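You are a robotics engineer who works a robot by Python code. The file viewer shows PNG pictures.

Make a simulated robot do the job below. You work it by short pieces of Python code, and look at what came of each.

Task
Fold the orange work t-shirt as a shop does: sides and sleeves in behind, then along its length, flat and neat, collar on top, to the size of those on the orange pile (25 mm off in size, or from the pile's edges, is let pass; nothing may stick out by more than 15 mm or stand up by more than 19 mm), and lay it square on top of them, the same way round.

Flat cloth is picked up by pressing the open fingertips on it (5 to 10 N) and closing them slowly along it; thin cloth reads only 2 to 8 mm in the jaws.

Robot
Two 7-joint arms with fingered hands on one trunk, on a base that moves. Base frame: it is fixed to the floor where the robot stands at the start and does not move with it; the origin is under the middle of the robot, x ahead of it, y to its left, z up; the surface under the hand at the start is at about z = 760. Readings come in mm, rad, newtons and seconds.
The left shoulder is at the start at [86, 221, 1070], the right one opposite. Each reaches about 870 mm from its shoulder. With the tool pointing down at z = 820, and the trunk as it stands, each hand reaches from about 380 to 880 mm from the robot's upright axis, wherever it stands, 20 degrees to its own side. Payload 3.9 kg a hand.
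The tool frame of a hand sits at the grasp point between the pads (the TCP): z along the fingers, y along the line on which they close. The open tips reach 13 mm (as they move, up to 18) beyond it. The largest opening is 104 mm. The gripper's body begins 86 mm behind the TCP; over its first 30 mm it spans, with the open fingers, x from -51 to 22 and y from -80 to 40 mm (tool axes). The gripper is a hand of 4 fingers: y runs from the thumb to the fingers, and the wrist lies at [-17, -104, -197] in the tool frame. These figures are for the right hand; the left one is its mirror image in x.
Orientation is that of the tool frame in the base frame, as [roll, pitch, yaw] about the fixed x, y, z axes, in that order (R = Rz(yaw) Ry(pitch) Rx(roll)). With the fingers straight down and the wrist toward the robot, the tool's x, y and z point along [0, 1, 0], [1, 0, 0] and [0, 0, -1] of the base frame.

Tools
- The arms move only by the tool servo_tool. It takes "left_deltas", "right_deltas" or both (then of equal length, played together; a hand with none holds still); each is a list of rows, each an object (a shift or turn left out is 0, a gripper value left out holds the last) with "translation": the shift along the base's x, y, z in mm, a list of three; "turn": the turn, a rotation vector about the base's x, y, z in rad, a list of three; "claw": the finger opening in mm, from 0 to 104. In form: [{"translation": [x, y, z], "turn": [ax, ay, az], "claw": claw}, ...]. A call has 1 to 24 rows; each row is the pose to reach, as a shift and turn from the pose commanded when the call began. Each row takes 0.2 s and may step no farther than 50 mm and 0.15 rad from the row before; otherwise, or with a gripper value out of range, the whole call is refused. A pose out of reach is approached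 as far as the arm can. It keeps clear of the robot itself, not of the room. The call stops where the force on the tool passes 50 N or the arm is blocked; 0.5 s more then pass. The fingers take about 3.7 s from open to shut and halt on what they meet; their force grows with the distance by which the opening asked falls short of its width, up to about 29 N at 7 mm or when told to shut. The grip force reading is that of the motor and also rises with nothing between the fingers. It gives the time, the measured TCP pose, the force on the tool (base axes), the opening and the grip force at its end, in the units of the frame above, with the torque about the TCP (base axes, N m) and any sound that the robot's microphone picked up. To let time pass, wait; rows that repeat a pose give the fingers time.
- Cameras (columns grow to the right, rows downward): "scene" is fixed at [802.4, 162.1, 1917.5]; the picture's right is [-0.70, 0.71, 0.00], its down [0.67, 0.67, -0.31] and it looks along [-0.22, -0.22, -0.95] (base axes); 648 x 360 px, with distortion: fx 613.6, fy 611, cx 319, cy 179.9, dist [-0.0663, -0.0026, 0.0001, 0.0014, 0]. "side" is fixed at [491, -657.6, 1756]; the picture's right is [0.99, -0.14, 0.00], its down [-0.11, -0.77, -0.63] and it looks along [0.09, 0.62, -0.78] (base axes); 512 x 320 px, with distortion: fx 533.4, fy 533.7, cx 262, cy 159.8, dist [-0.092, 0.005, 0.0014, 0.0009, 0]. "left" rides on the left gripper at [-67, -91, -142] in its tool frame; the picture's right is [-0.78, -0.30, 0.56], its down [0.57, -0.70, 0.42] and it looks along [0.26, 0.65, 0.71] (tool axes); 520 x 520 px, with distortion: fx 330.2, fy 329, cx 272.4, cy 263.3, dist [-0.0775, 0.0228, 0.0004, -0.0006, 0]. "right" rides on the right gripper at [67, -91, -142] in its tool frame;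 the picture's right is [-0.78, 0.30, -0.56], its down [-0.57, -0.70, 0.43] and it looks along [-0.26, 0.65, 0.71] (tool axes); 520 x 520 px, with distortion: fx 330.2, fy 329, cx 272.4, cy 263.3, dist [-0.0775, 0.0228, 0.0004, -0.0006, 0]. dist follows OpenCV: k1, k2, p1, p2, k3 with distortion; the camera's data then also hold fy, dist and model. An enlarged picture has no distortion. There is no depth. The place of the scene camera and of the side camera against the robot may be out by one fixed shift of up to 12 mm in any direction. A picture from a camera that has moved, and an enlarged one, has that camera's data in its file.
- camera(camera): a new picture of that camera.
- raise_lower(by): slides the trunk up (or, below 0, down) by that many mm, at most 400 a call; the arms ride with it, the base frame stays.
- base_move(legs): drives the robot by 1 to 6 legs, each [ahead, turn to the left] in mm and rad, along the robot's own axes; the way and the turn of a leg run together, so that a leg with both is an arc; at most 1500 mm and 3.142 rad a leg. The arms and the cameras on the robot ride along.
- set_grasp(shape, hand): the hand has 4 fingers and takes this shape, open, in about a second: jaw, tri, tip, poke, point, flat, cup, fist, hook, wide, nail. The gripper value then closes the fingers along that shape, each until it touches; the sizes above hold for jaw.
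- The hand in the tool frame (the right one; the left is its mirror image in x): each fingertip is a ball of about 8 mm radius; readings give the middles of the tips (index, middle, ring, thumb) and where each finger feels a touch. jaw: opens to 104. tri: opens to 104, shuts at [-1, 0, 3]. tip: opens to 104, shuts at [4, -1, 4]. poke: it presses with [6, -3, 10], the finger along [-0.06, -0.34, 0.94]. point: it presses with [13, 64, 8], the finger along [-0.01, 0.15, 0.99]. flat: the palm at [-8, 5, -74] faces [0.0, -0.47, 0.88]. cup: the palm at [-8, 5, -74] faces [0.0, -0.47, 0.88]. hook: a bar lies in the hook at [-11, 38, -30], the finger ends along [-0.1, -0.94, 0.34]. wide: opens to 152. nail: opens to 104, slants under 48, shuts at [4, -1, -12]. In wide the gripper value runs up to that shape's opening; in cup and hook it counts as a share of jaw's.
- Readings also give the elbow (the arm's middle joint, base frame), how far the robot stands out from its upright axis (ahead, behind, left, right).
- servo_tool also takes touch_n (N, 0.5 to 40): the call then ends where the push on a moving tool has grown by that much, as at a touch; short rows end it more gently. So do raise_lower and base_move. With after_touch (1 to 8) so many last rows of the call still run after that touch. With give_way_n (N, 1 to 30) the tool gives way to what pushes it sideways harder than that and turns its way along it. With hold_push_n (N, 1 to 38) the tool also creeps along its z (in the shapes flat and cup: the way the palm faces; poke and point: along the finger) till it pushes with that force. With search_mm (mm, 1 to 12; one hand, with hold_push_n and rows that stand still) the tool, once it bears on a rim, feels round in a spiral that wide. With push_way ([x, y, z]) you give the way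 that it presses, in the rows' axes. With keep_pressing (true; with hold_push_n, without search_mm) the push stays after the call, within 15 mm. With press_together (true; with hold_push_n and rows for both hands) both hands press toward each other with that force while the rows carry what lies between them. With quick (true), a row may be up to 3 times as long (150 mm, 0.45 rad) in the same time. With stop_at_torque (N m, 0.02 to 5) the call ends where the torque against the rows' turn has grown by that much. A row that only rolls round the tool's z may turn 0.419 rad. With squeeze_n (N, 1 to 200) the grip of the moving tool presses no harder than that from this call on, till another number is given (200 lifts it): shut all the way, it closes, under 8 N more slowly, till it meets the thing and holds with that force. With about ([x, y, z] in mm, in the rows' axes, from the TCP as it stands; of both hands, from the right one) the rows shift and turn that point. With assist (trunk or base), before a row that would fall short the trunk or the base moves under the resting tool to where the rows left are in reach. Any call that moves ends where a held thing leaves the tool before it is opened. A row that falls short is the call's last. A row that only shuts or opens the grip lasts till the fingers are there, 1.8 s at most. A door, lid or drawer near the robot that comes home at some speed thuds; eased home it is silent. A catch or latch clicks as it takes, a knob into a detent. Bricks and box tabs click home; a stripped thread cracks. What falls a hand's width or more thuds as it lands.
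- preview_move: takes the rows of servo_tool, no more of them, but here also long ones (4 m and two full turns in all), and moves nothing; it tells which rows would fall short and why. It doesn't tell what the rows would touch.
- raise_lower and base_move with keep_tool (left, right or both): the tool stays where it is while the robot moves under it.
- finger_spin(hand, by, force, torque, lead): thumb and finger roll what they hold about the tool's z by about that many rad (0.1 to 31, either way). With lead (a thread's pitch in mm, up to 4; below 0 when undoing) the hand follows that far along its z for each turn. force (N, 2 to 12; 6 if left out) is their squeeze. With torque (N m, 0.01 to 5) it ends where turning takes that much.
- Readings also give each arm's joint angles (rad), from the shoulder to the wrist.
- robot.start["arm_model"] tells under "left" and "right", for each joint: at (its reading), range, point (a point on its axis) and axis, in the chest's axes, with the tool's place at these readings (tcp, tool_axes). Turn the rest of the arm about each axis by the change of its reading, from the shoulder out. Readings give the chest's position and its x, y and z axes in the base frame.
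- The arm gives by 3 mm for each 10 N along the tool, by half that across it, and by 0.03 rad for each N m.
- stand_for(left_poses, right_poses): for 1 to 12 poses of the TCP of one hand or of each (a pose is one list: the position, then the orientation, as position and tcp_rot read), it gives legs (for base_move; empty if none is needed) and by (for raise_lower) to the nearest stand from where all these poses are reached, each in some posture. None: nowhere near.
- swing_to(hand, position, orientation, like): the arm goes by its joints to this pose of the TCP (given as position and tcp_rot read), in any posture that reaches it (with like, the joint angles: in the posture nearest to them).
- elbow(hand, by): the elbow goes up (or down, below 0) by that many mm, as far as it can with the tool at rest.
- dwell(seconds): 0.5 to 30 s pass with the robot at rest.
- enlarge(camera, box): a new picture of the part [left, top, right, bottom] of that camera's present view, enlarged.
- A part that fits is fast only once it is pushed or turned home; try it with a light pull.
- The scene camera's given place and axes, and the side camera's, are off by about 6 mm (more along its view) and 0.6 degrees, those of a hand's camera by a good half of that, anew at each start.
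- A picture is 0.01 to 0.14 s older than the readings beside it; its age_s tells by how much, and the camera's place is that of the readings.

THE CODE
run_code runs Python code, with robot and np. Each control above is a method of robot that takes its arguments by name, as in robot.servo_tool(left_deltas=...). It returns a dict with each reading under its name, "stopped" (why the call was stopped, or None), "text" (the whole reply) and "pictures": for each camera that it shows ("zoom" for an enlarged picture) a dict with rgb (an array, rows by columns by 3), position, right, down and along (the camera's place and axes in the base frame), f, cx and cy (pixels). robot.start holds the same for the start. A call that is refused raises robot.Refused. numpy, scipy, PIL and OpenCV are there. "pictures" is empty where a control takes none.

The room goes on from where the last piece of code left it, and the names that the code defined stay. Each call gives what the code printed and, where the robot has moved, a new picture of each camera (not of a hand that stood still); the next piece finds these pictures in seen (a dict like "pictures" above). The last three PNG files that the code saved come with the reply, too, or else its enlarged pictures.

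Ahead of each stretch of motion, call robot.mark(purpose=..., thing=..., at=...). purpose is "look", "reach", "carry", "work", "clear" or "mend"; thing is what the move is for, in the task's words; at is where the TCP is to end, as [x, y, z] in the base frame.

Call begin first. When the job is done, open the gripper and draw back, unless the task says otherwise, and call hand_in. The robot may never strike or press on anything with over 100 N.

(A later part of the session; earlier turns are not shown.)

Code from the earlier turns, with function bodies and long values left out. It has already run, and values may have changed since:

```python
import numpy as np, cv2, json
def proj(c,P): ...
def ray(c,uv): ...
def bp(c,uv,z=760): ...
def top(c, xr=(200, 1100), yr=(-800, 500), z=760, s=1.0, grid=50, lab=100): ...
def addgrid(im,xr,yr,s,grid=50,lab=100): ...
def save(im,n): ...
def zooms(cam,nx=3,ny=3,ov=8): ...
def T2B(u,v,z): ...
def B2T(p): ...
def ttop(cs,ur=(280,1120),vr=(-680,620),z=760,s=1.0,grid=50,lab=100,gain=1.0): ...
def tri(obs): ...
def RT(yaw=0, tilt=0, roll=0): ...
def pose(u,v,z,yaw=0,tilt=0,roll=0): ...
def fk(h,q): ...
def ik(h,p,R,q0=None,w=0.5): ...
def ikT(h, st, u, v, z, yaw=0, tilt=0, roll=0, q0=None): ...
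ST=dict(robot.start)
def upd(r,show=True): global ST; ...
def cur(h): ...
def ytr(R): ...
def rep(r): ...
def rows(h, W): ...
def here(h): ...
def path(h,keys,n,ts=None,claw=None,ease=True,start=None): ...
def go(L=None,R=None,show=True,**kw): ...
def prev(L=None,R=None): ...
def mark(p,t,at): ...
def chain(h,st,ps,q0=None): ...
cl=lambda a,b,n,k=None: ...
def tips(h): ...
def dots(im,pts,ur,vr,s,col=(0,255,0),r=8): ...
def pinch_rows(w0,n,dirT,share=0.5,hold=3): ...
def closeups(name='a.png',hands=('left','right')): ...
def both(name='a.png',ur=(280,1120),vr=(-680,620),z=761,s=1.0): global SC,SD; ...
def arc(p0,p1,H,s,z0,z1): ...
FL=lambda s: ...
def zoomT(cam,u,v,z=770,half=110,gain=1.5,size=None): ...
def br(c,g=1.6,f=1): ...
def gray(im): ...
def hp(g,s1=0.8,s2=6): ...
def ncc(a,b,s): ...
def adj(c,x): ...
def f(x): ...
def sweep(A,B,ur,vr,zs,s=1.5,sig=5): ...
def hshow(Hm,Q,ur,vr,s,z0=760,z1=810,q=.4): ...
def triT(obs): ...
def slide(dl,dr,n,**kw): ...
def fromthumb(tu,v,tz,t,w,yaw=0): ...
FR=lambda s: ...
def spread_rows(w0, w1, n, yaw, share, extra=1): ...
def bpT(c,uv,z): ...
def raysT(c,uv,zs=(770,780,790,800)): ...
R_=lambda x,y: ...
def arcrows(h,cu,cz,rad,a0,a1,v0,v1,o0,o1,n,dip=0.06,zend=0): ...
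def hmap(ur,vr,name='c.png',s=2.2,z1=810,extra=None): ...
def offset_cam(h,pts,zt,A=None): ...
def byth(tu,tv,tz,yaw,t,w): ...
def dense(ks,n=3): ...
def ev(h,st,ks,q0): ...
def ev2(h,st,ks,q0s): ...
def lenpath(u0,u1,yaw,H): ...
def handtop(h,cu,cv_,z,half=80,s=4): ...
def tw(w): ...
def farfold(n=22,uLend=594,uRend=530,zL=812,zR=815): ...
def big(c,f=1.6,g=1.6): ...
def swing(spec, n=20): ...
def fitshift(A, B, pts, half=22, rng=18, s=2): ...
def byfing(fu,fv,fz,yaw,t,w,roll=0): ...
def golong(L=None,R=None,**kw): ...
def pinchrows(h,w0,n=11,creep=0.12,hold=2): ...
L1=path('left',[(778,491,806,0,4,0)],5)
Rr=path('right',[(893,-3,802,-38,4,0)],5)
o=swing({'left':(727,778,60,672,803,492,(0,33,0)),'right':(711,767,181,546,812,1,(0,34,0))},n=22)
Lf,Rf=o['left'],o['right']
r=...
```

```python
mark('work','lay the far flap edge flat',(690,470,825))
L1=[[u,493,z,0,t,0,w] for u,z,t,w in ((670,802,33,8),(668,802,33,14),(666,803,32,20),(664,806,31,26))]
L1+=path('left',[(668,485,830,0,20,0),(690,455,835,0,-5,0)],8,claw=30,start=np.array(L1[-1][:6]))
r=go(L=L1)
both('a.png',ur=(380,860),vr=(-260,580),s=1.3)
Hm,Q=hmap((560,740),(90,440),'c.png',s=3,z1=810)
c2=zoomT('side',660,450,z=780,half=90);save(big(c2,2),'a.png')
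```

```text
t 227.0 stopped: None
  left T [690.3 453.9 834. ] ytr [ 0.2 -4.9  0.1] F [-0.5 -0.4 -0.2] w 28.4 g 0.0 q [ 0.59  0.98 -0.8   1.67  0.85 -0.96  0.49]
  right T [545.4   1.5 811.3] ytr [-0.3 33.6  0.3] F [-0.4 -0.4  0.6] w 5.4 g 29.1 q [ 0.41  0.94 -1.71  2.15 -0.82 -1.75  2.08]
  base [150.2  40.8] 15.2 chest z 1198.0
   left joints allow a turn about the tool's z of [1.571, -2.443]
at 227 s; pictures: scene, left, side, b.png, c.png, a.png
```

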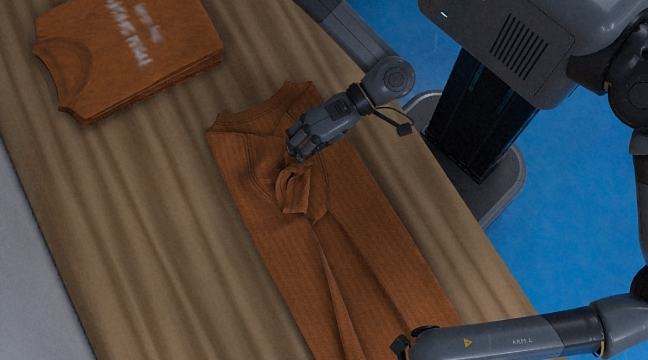

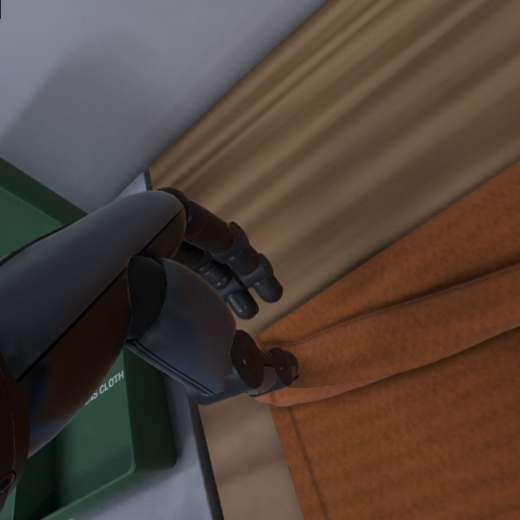

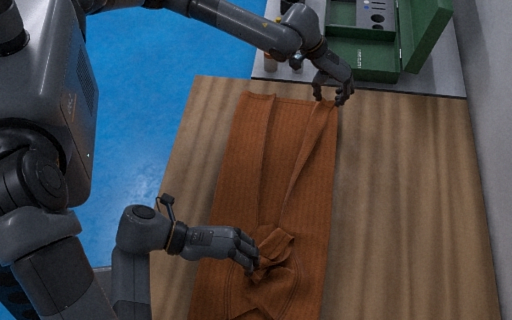

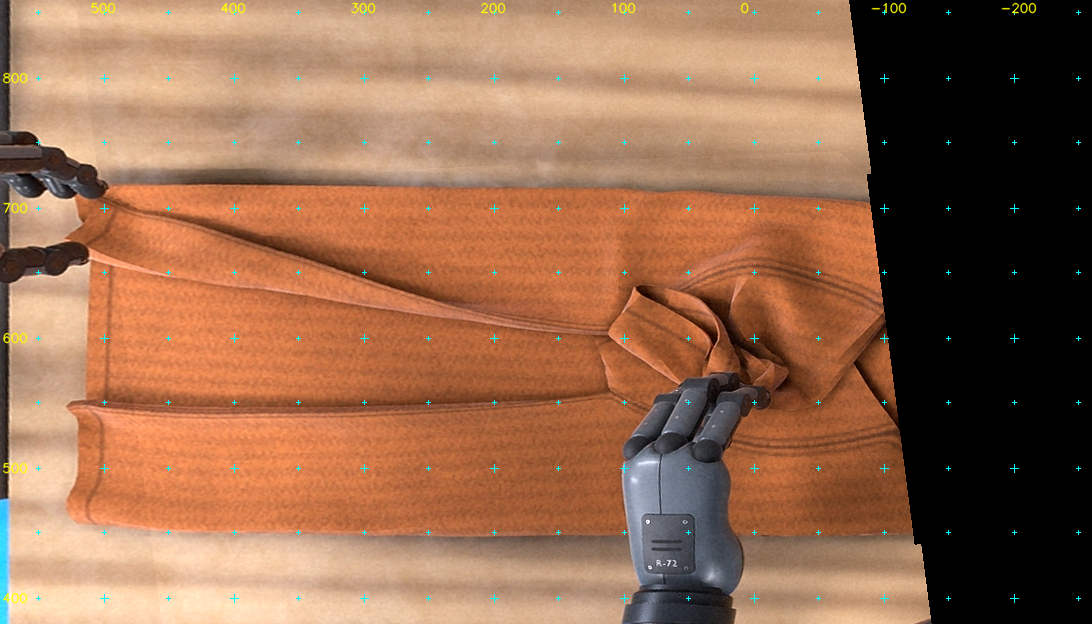

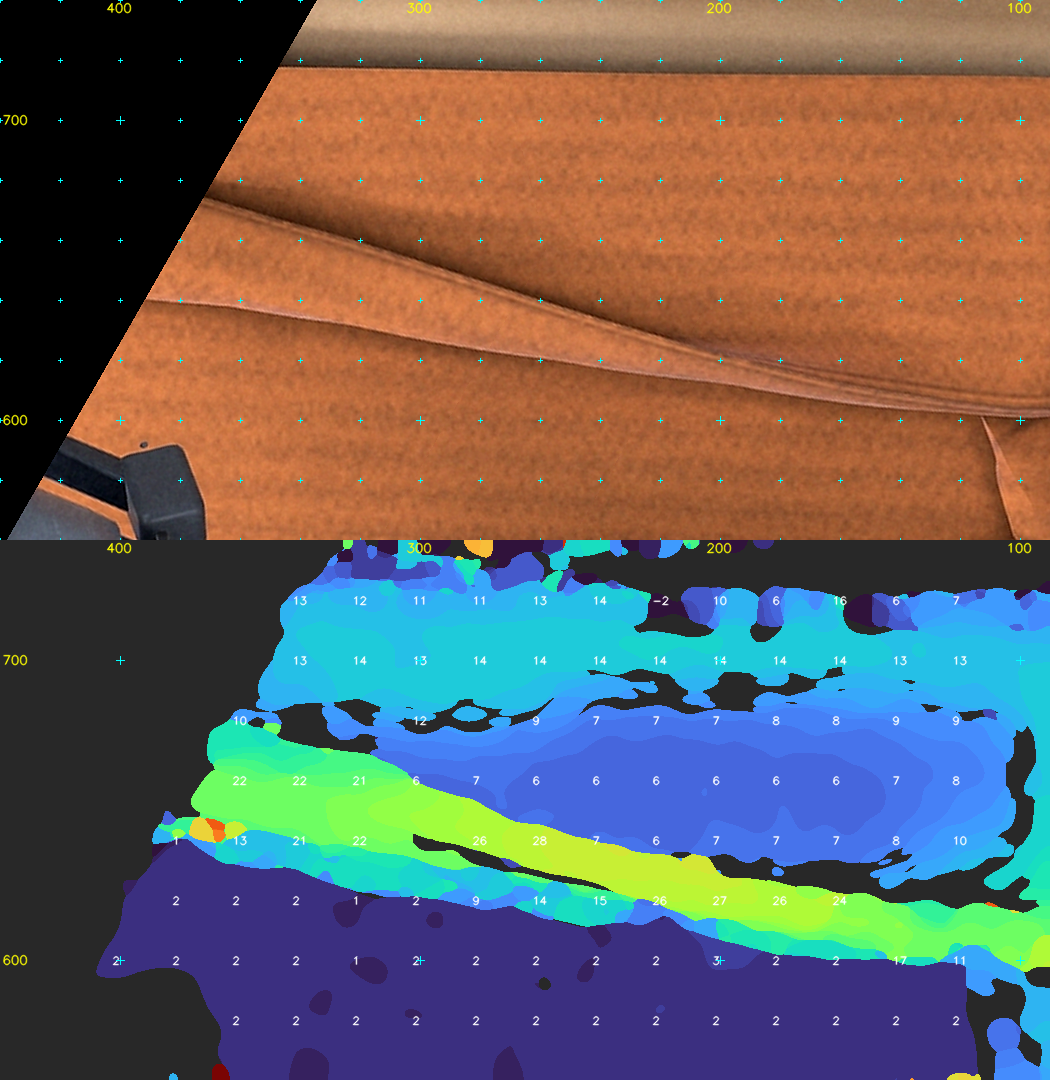

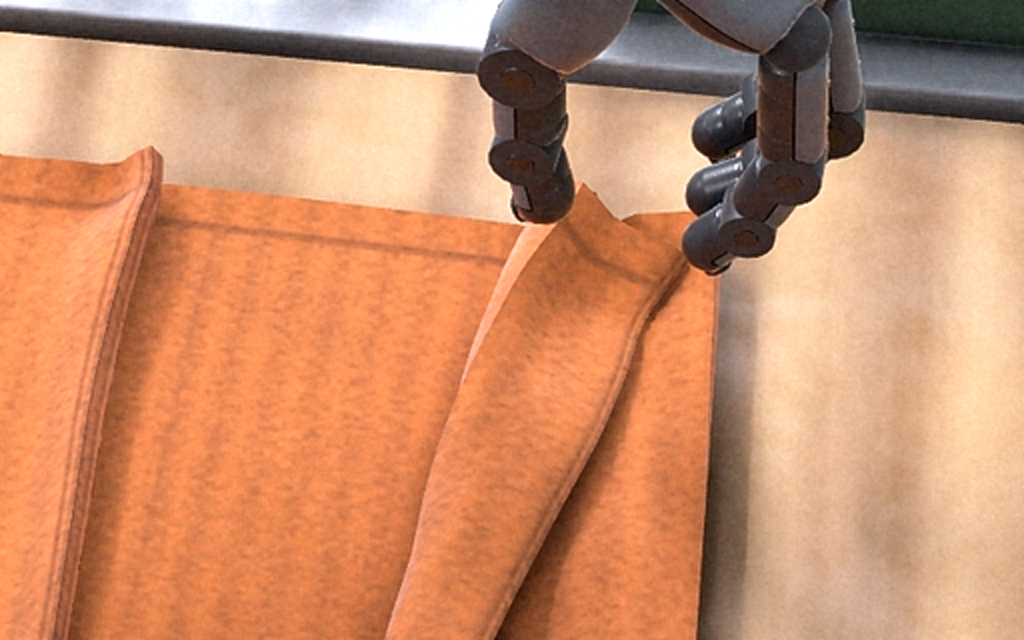

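```python
k0=byfing(705,378,806,0,-18,58);k1=byfing(700,378,785,0,-18,58);k2=byfing(672,390,782,0,-18,58);k3=byfing(600,432,782,0,-18,58)
L1=path('left',[k0[:6],k1[:6]],9,claw=list(np.linspace(33,58,6))+[58]*3)+path('left',[k2[:6],k3[:6]],13,claw=58,start=np.array(k1[:6]))
r=prev(L=L1)
if 'every row is in reach' in r['text']:
    r=go(L=L1)
    both('a.png',ur=(380,860),vr=(-260,580),s=1.3)
    c2=zoomT('side',640,420,z=780,half=110);save(big(c2,2),'c.png')
```

```text
every row is in reach
left fingertips at the last pose, as now bent (base frame): [[677.0, 254.0, 787.0], [682.0, 273.0, 787.0], [689.0, 292.0, 791.0], [637.0, 274.0, 803.0]]
t 231.8 stopped: None
  left T [565.5 431.9 797.9] ytr [  0.2 -17.8  -0.3] F [ 0.6  0.2 -0.7] w 58.0 g 0.0 q [ 0.39  1.16 -0.8   1.97  0.89 -1.08  0.6 ]
  right T [545.2   1.5 811.5] ytr [-0.3 33.7  0.3] F [-0.4 -0.3  0.6] w 5.4 g 28.7 q [ 0.41  0.94 -1.71  2.15 -0.82 -1.75  2.08]
  base [150.2  40.8] 15.2 chest z 1199.2
   left joints allow a turn about the tool's z of [3.316, -2.443]
at 232 s; pictures: scene, left, side, a.png, b.png, c.png
```

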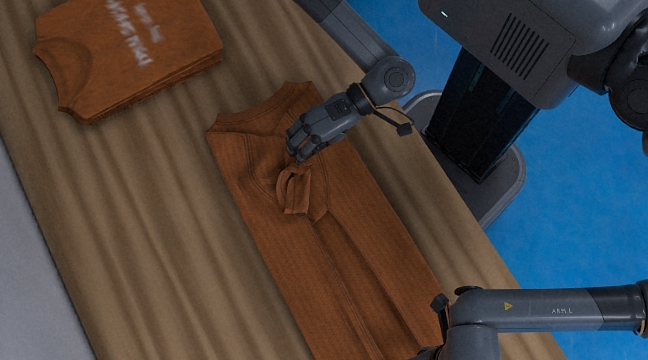

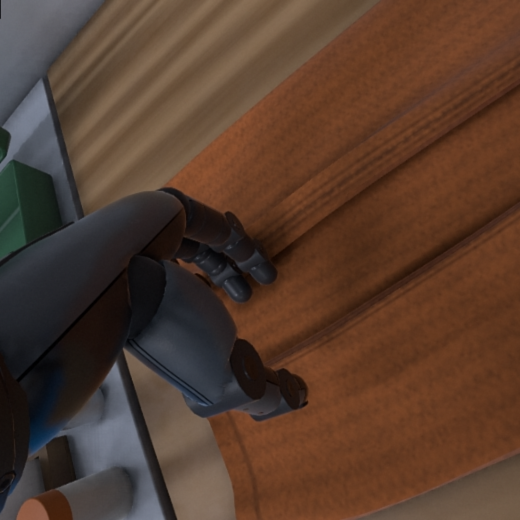

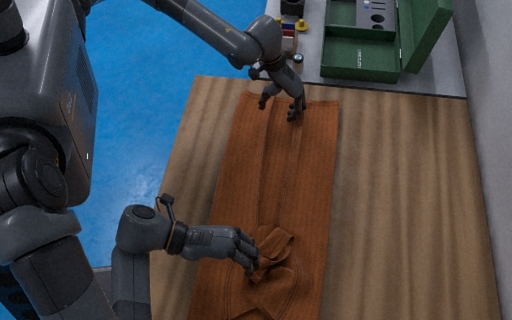

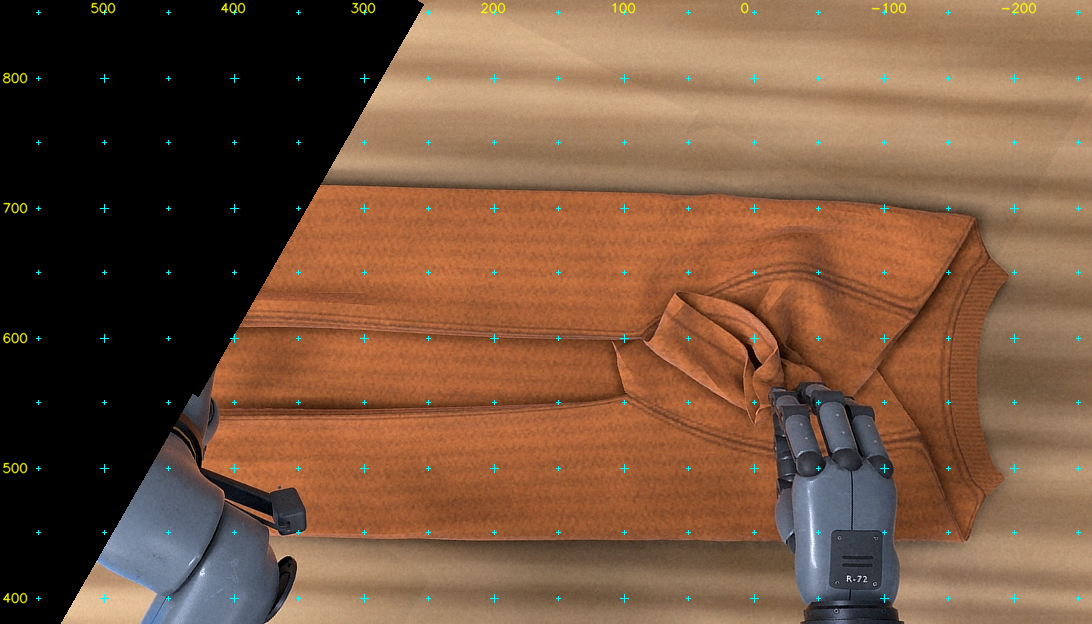

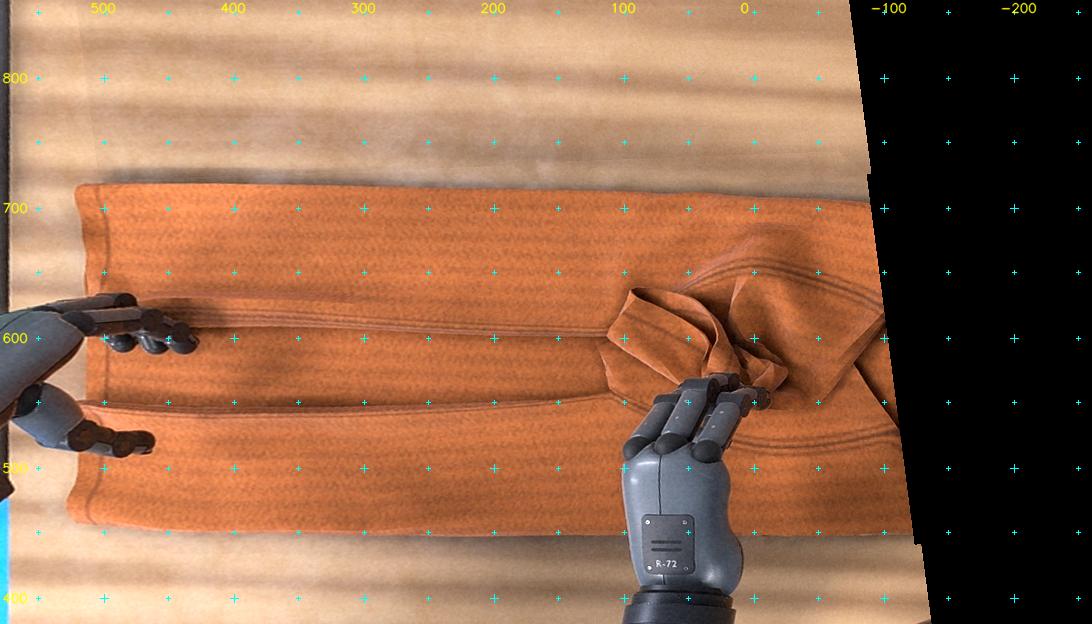

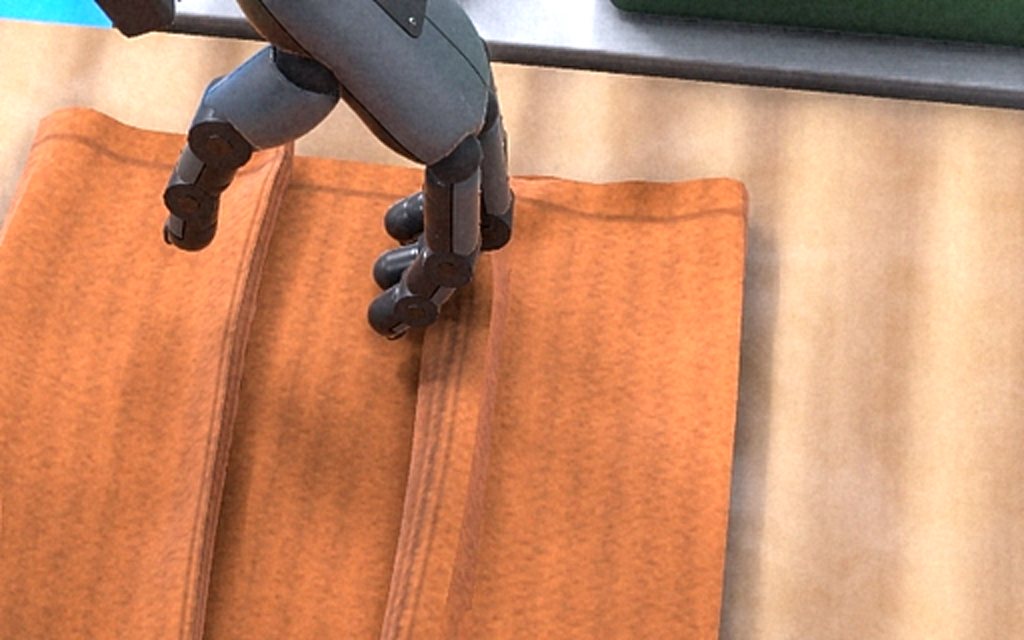

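```python
h0=here('right')
keys=[(590,2,880,-4,28,0),(690,2,928,-14,16,0),(765,2,924,-22,8,0),(775,1,920,-22,8,0)]
R1=path('right',keys,12)
s0=np.array(R1[-1][:6])
keys2=[(740,-2,926,-20,11,0),(670,-6,916,-12,20,0),(605,-9,874,-4,29,0),(569,-10,811,0,34,0)]
R2=path('right',keys2,12,start=s0)
L1=path('left',[(567,430,825,0,-17,0),(600,300,870,-15,-17,0),(612,190,870,-30,-17,0)],24,claw=58)
r=prev(L1,R1+R2)
if 'every row is in reach' in r['text']:
    mark('mend','upper far fold of the orange t-shirt',R2[-1])
    r=go(L1,R1+R2)
    both('a.png',ur=(380,860),vr=(-260,580),s=1.3)
    cs=zoomT('scene',610,15,z=790,half=105);save(big(cs,1.6,1.7),'c.png')
```

```text
every row is in reach
left fingertips at the last pose, as now bent (base frame): [[657.0, -8.0, 856.0], [672.0, 6.0, 856.0], [689.0, 20.0, 859.0], [615.0, 50.0, 879.0]]
right fingertips at the last pose, as now bent (base frame): [[561.0, -156.0, 815.0], [556.0, -174.0, 814.0], [545.0, -191.0, 814.0], [545.0, -159.0, 810.0]]
t 237.1 stopped: None
  left T [612.  191.3 870.1] ytr [-29.9 -17.    0.5] F [ 0.2  0.3 -0.6] w 58.0 g 0.0 q [ 0.79  0.73 -1.04  2.01  0.88 -1.36  0.51]
  right T [569.5 -10.6 810. ] ytr [ 0.1 34.2  0.1] F [-0.1 -0.3  0.5] w 4.7 g 28.2 q [ 0.4   1.   -1.66  2.14 -0.81 -1.67  2.09]
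  base [150.2  40.8] 15.2 chest z 1198.3
   left joints allow a turn about the tool's z of [3.316, -2.443]
   right joints allow a turn about the tool's z of [2.094, -2.269]
at 237 s; pictures: scene, right, left, side, a.png, b.png, c.png
```

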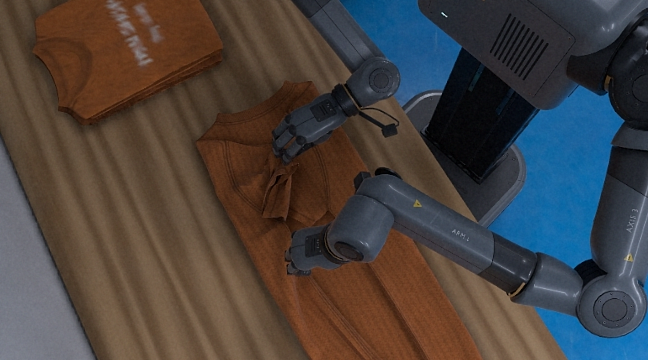

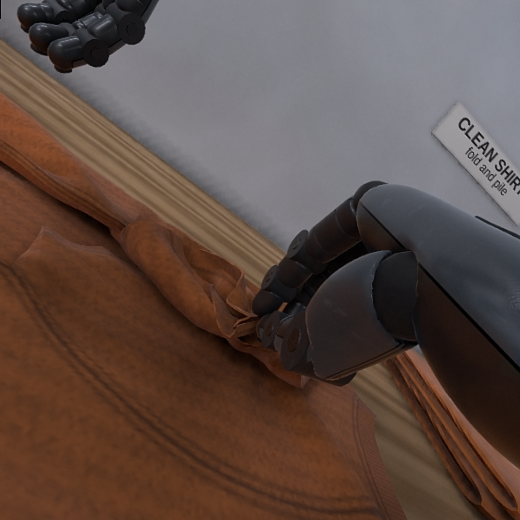

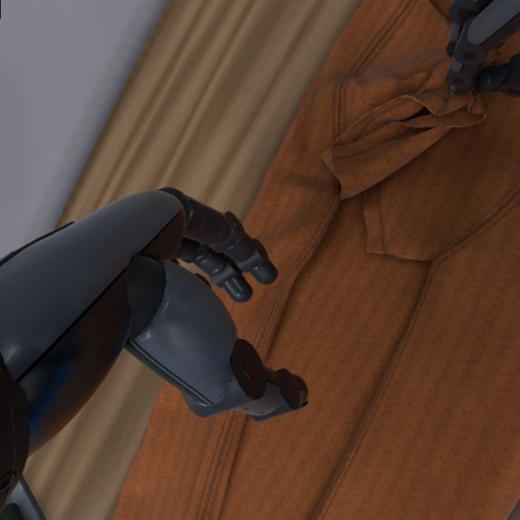

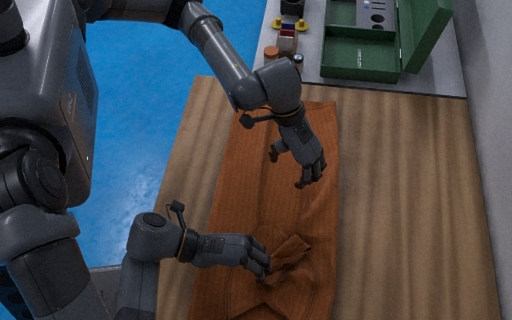

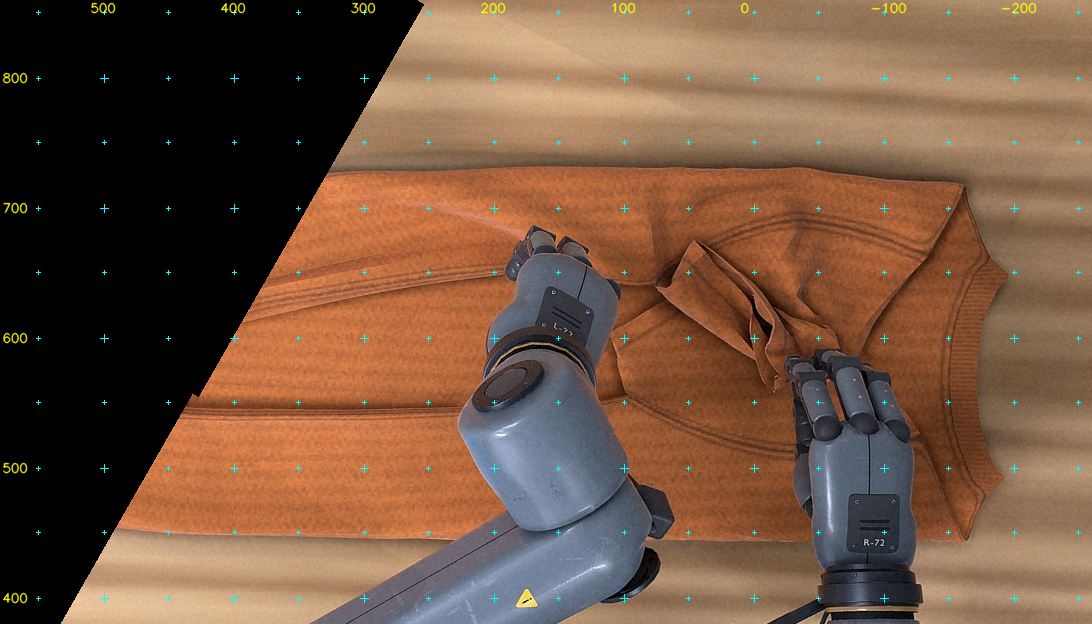

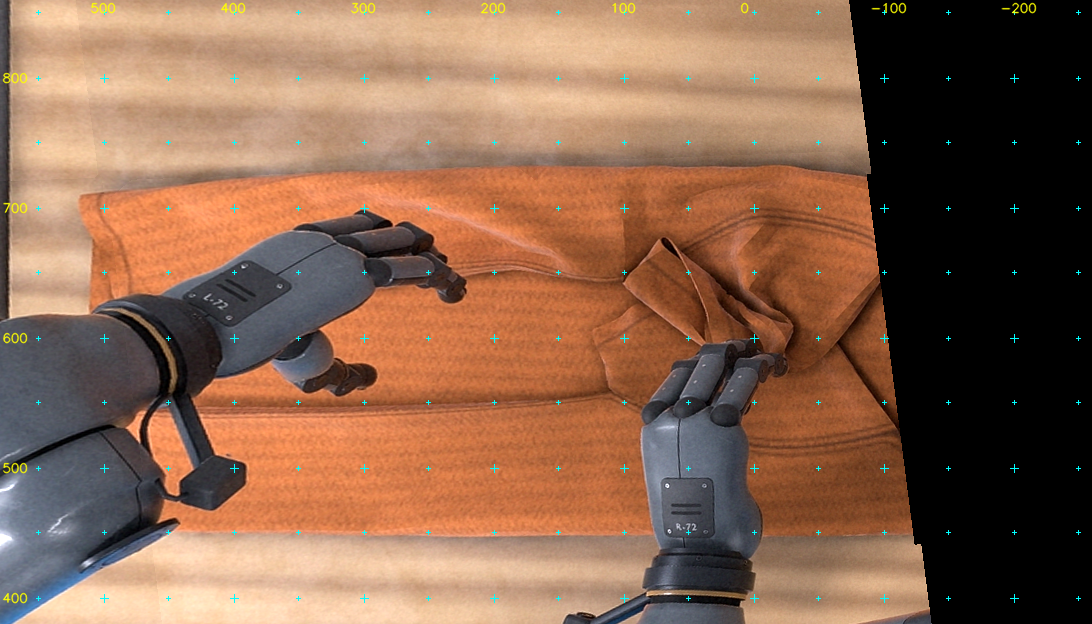

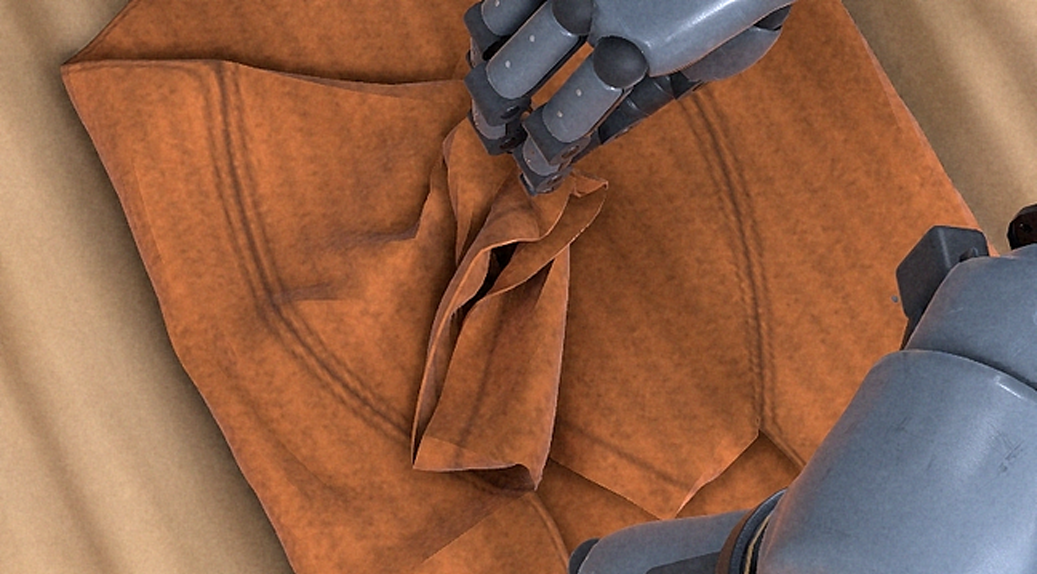

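```python
mark('work','lay the far cuff corner flat',(560,118,802))
k0=byfing(686,25,825,-35,-18,58);k1=byfing(684,26,790,-35,-18,58);k2=byfing(650,50,787,-35,-18,58);k3=byfing(588,96,786,-35,-18,58)
L1=path('left',[(648,80,868,-34,-18,0),k0[:6],k1[:6]],10,claw=58)+path('left',[k2[:6],k3[:6]],14,claw=58,start=np.array(k1[:6]))
hr=here('right')
Rr=[list(hr)+[None]]*12+path('right',[(556,-5,806,0,35,0)],12)
r=prev(L1,Rr)
if 'every row is in reach' in r['text']:
    r=go(L1,Rr)
    both('a.png',ur=(380,860),vr=(-260,580),s=1.3)
    cL=robot.enlarge(camera='left',box=[180,40,520,380])['pictures']['zoom'];save(big(cL,1.6,1.8),'c.png')
```

```text
every row is in reach
left fingertips at the last pose, as now bent (base frame): [[583.0, -69.0, 786.0], [600.0, -56.0, 786.0], [618.0, -43.0, 790.0], [548.0, -8.0, 811.0]]
right fingertips at the last pose, as now bent (base frame): [[548.0, -146.0, 810.0], [544.0, -165.0, 810.0], [533.0, -182.0, 810.0], [534.0, -152.0, 806.0]]
t 242.3 stopped: None
  left T [560.3 115.2 801.4] ytr [-35.2 -18.   -0.2] F [ 0.4 -0.1 -0.5] w 58.3 g 0.0 q [ 0.74  0.58 -1.25  1.99  0.69 -1.3   0.6 ]
  right T [556.4  -4.6 806.7] ytr [ 0.3 35.  -0.4] F [-0.2 -0.1  0.4] w 4.7 g 29.1 q [ 0.38  0.96 -1.67  2.12 -0.85 -1.7   2.07]
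  base [150.2  40.8] 15.2 chest z 1199.1
   left joints allow a turn about the tool's z of [3.491, -1.222]
   right joints allow a turn about the tool's z of [1.396, -3.491]
at 242 s; pictures: scene, right, left, side, a.png, b.png, c.png
```

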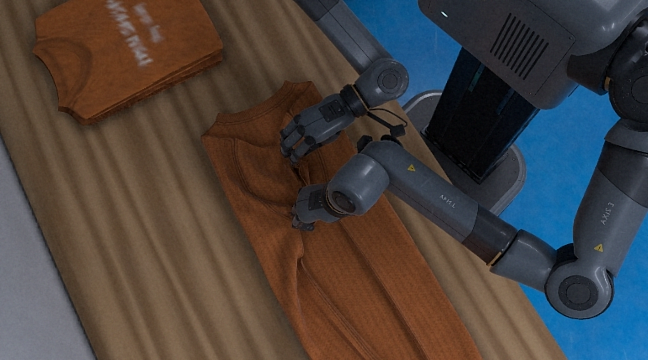

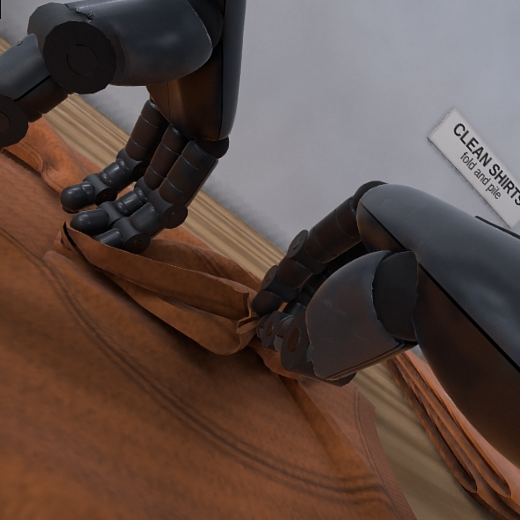

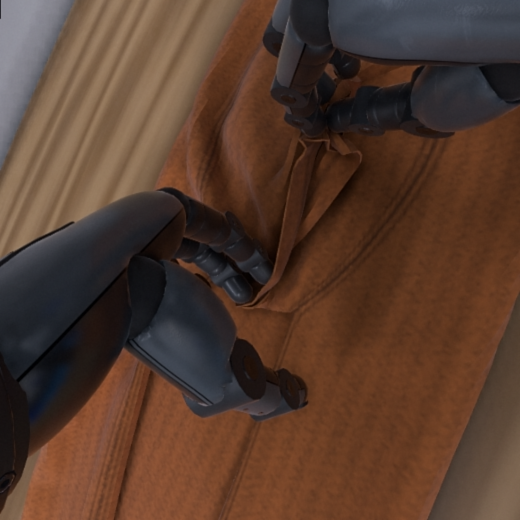

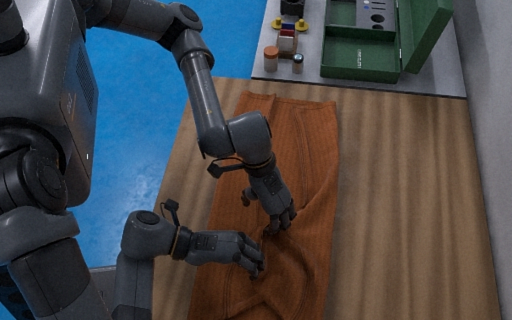

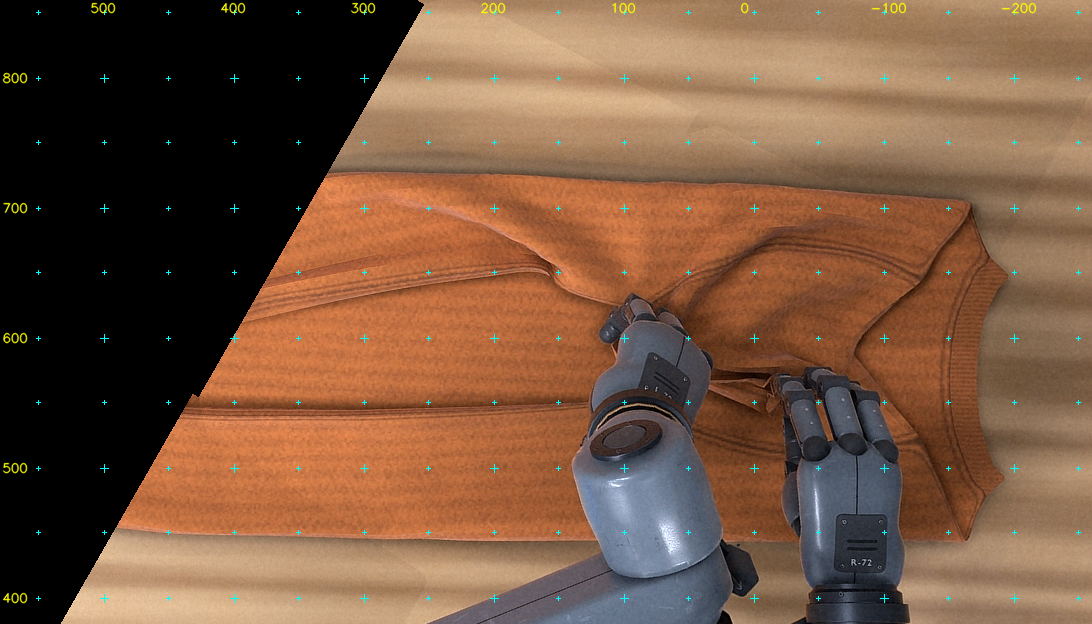

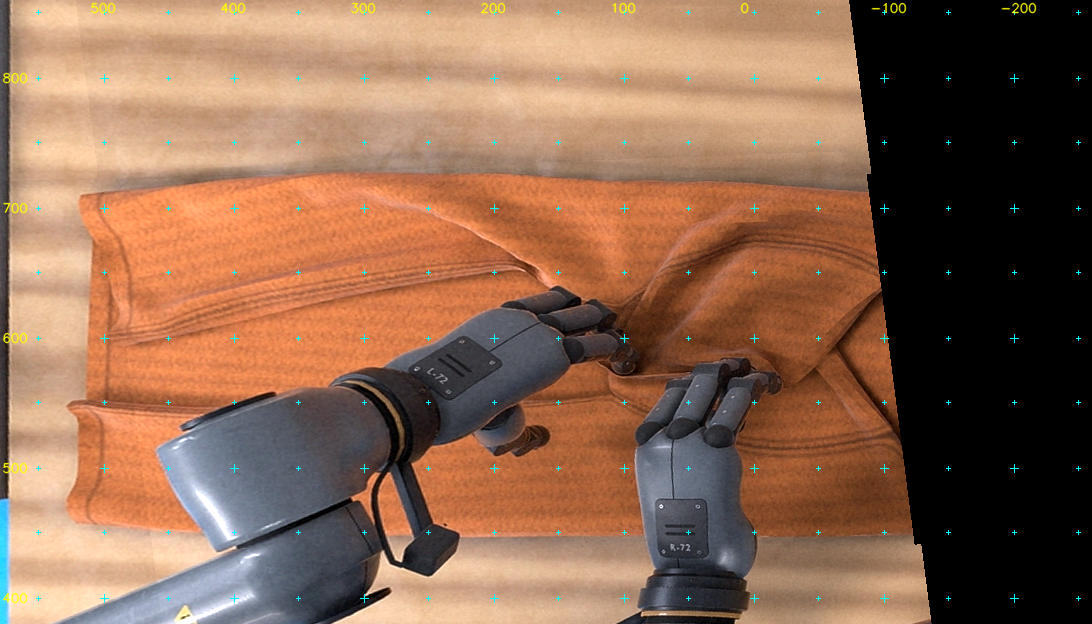

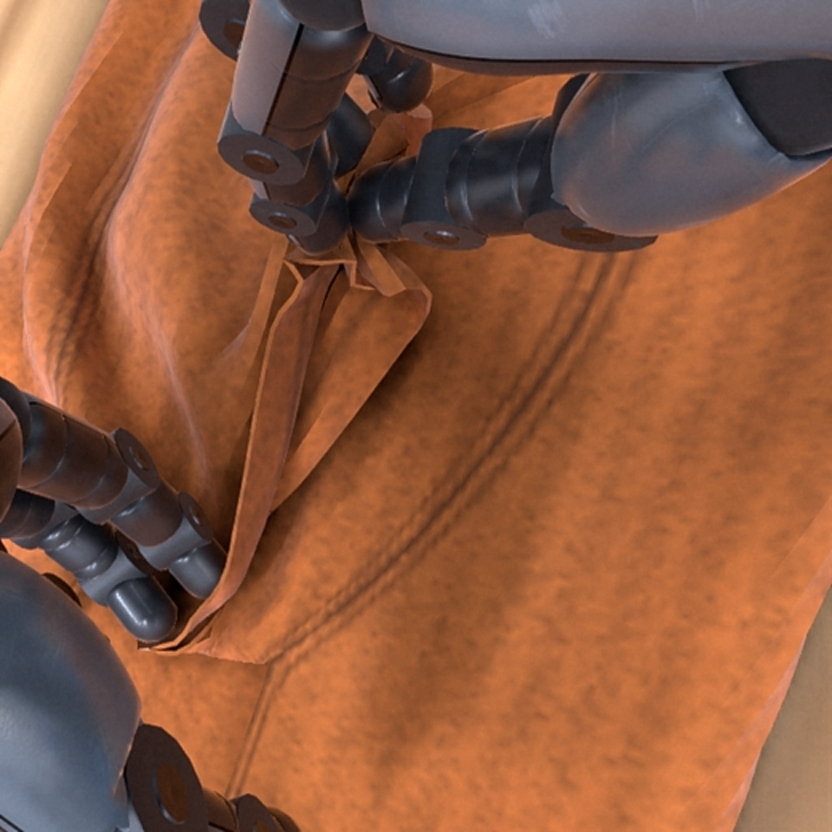

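```python
mark('clear','far sleeve tip',(520,-20,870))
Rr=[[u,-5,z,0,t,0,w] for u,z,t,w in ((554,806,35,10),(551,807,34,16),(547,809,33,22),(543,813,31,28),(540,820,29,33))]
Rr+=path('right',[(532,-12,850,4,22,0),(530,-45,880,12,12,0)],9,claw=36,start=np.array(Rr[-1][:6]))
hl=here('left');k4=byfing(570,108,785,-35,-18,58)
L1=[list(hl)+[None]]*3+path('left',[k4[:6]],4)+path('left',[(k4[0]-3,k4[1]+8,825,-33,-18,0),(600,190,850,-15,-18,0)],7,start=np.array(k4[:6]))
r=prev(L1,Rr)
if 'every row is in reach' in r['text']:
    r=go(L1,Rr)
    both('a.png',ur=(380,860),vr=(-260,580),s=1.3)
    cL=robot.enlarge(camera='left',box=[230,20,520,310])['pictures']['zoom'];save(big(cL,1.6,1.8),'c.png')
```

```text
right hand would fall short: row 11, 12, 13, 14 (row 11: joint 4 at its end (1 is at the shoulder); short by 8.0 mm and 0.035 rad; the last pose is in reach with the trunk moved by 50.0 mm; with assist the robot looks for a place from which the rows are in reach)
left fingertips at the last pose, as now bent (base frame): [[652.0, -1.0, 835.0], [663.0, 17.0, 835.0], [675.0, 36.0, 838.0], [597.0, 44.0, 859.0]]
right fingertips at the last pose, as now bent (base frame): [[511.0, -176.0, 879.0], [511.0, -195.0, 879.0], [503.0, -213.0, 880.0], [498.0, -184.0, 880.0]]
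at 242 s; pictures: scene, side
```

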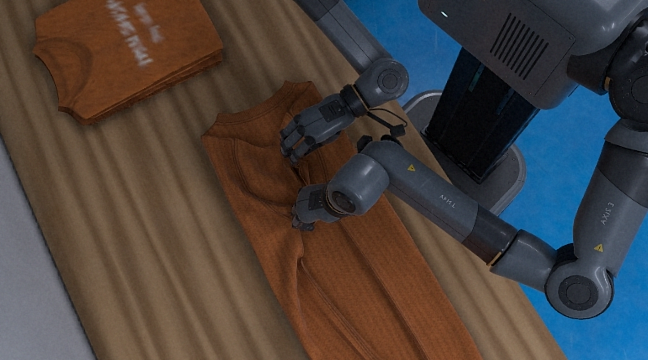

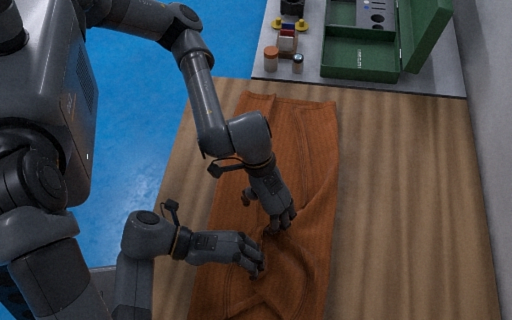

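```python
Rr=[[u,-5,z,0,t,0,w] for u,z,t,w in ((554,806,35,10),(551,807,34,16),(547,809,33,22),(543,813,31,28),(540,820,29,33))]
Rr+=path('right',[(545,-12,846,3,22,0),(585,-50,866,8,8,0)],9,claw=36,start=np.array(Rr[-1][:6]))
r=prev(L1,Rr)
if 'every row is in reach' in r['text']:
    r=go(L1,Rr)
    both('a.png',ur=(380,860),vr=(-260,580),s=1.3)
    cL=robot.enlarge(camera='left',box=[230,20,520,310])['pictures']['zoom'];save(big(cL,1.6,1.8),'c.png')
```

```text
every row is in reach
left fingertips at the last pose, as now bent (base frame): [[652.0, -1.0, 835.0], [663.0, 17.0, 835.0], [675.0, 36.0, 838.0], [597.0, 44.0, 859.0]]
right fingertips at the last pose, as now bent (base frame): [[563.0, -196.0, 864.0], [562.0, -215.0, 864.0], [553.0, -233.0, 866.0], [550.0, -203.0, 866.0]]
t 245.7 stopped: None
  left T [599.4 189.9 849.8] ytr [-15.2 -18.4  -0.3] F [ 0.1  0.2 -1. ] w 58.3 g 0.1 q [ 0.75  0.72 -1.08  2.03  0.77 -1.4   0.79]
  right T [585.  -50.4 865.7] ytr [7.8 7.8 0.3] F [ 0.2 -0.9 -0.1] w 35.3 g 0.1 q [-0.26  0.98 -0.66  2.51 -0.21 -1.26  1.22]
  base [150.2  40.8] 15.2 chest z 1198.8
   left joints allow a turn about the tool's z of [3.491, -2.269]
   right joints allow a turn about the tool's z of [1.396, 0.0]
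at 246 s; pictures: scene, right, left, side, a.png, b.png, c.png
```

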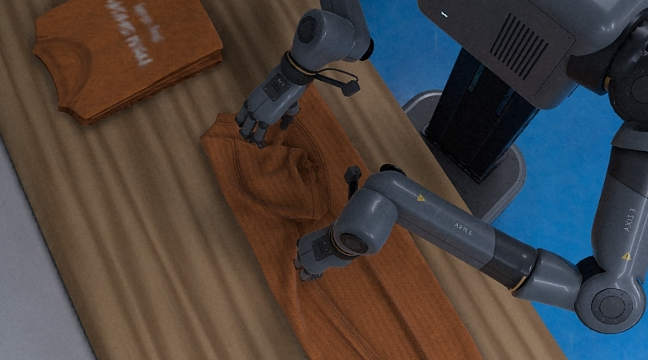

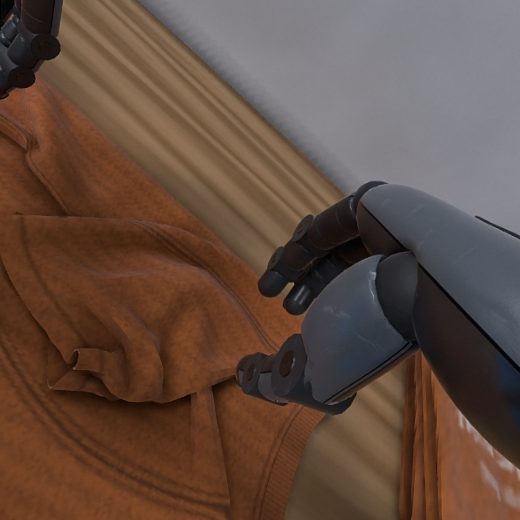

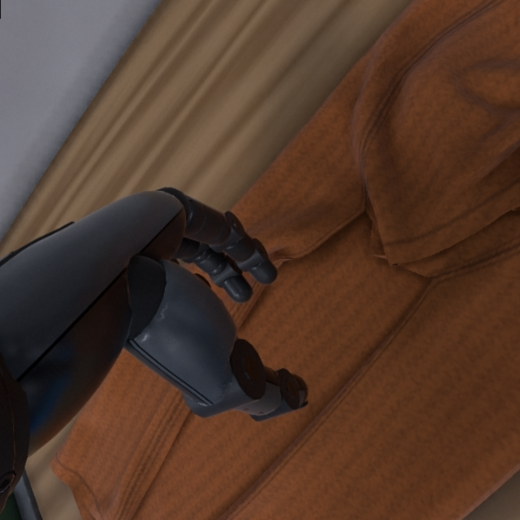

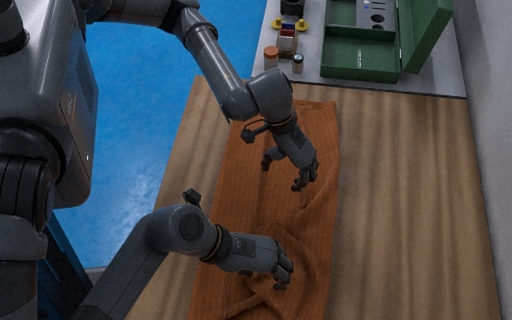

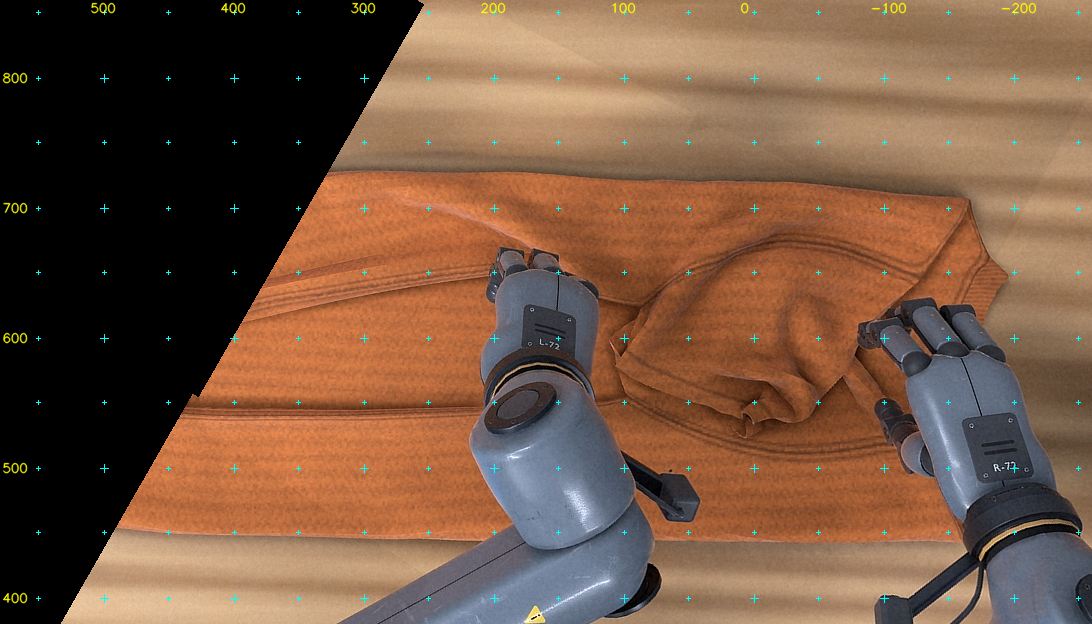

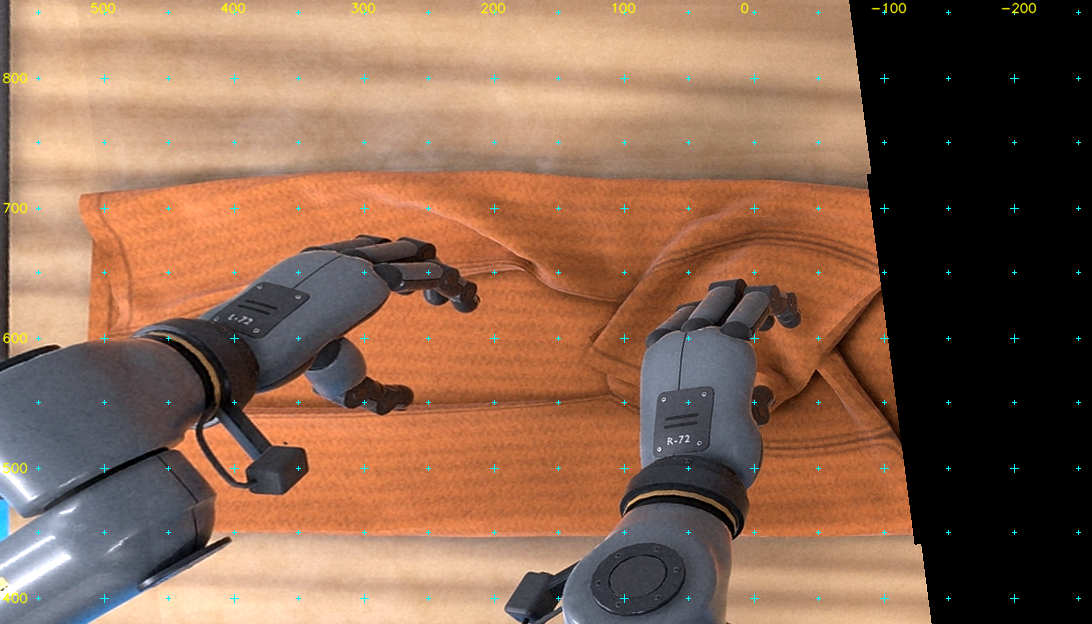

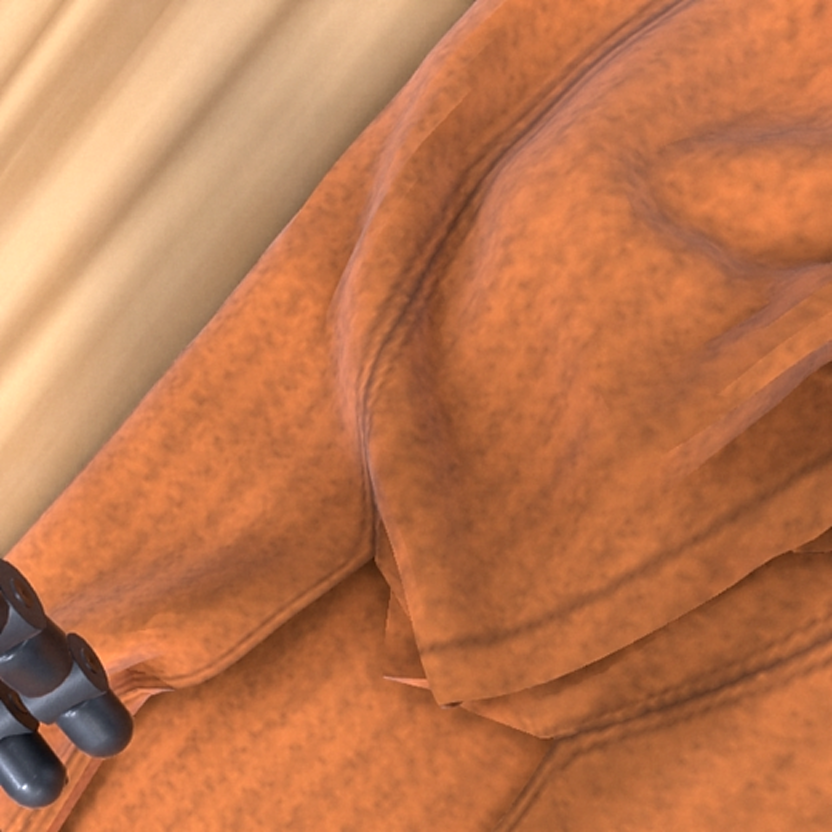

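```python
cs=zoomT('scene',560,-5,z=785,half=65);save(big(cs,1.6,1.8),'a.png')
cR=robot.enlarge(camera='right',box=[20,280,220,480])['pictures']['zoom'];save(big(cR,1.6,1.7),'b.png')
save(ttop([zoomT('scene',600,0,z=785,half=130)],(490,720),(-140,130),780,3.6,grid=10,lab=20,gain=1.7),'c.png')
```

```text
at 246 s; pictures: a.png, b.png, c.png
```

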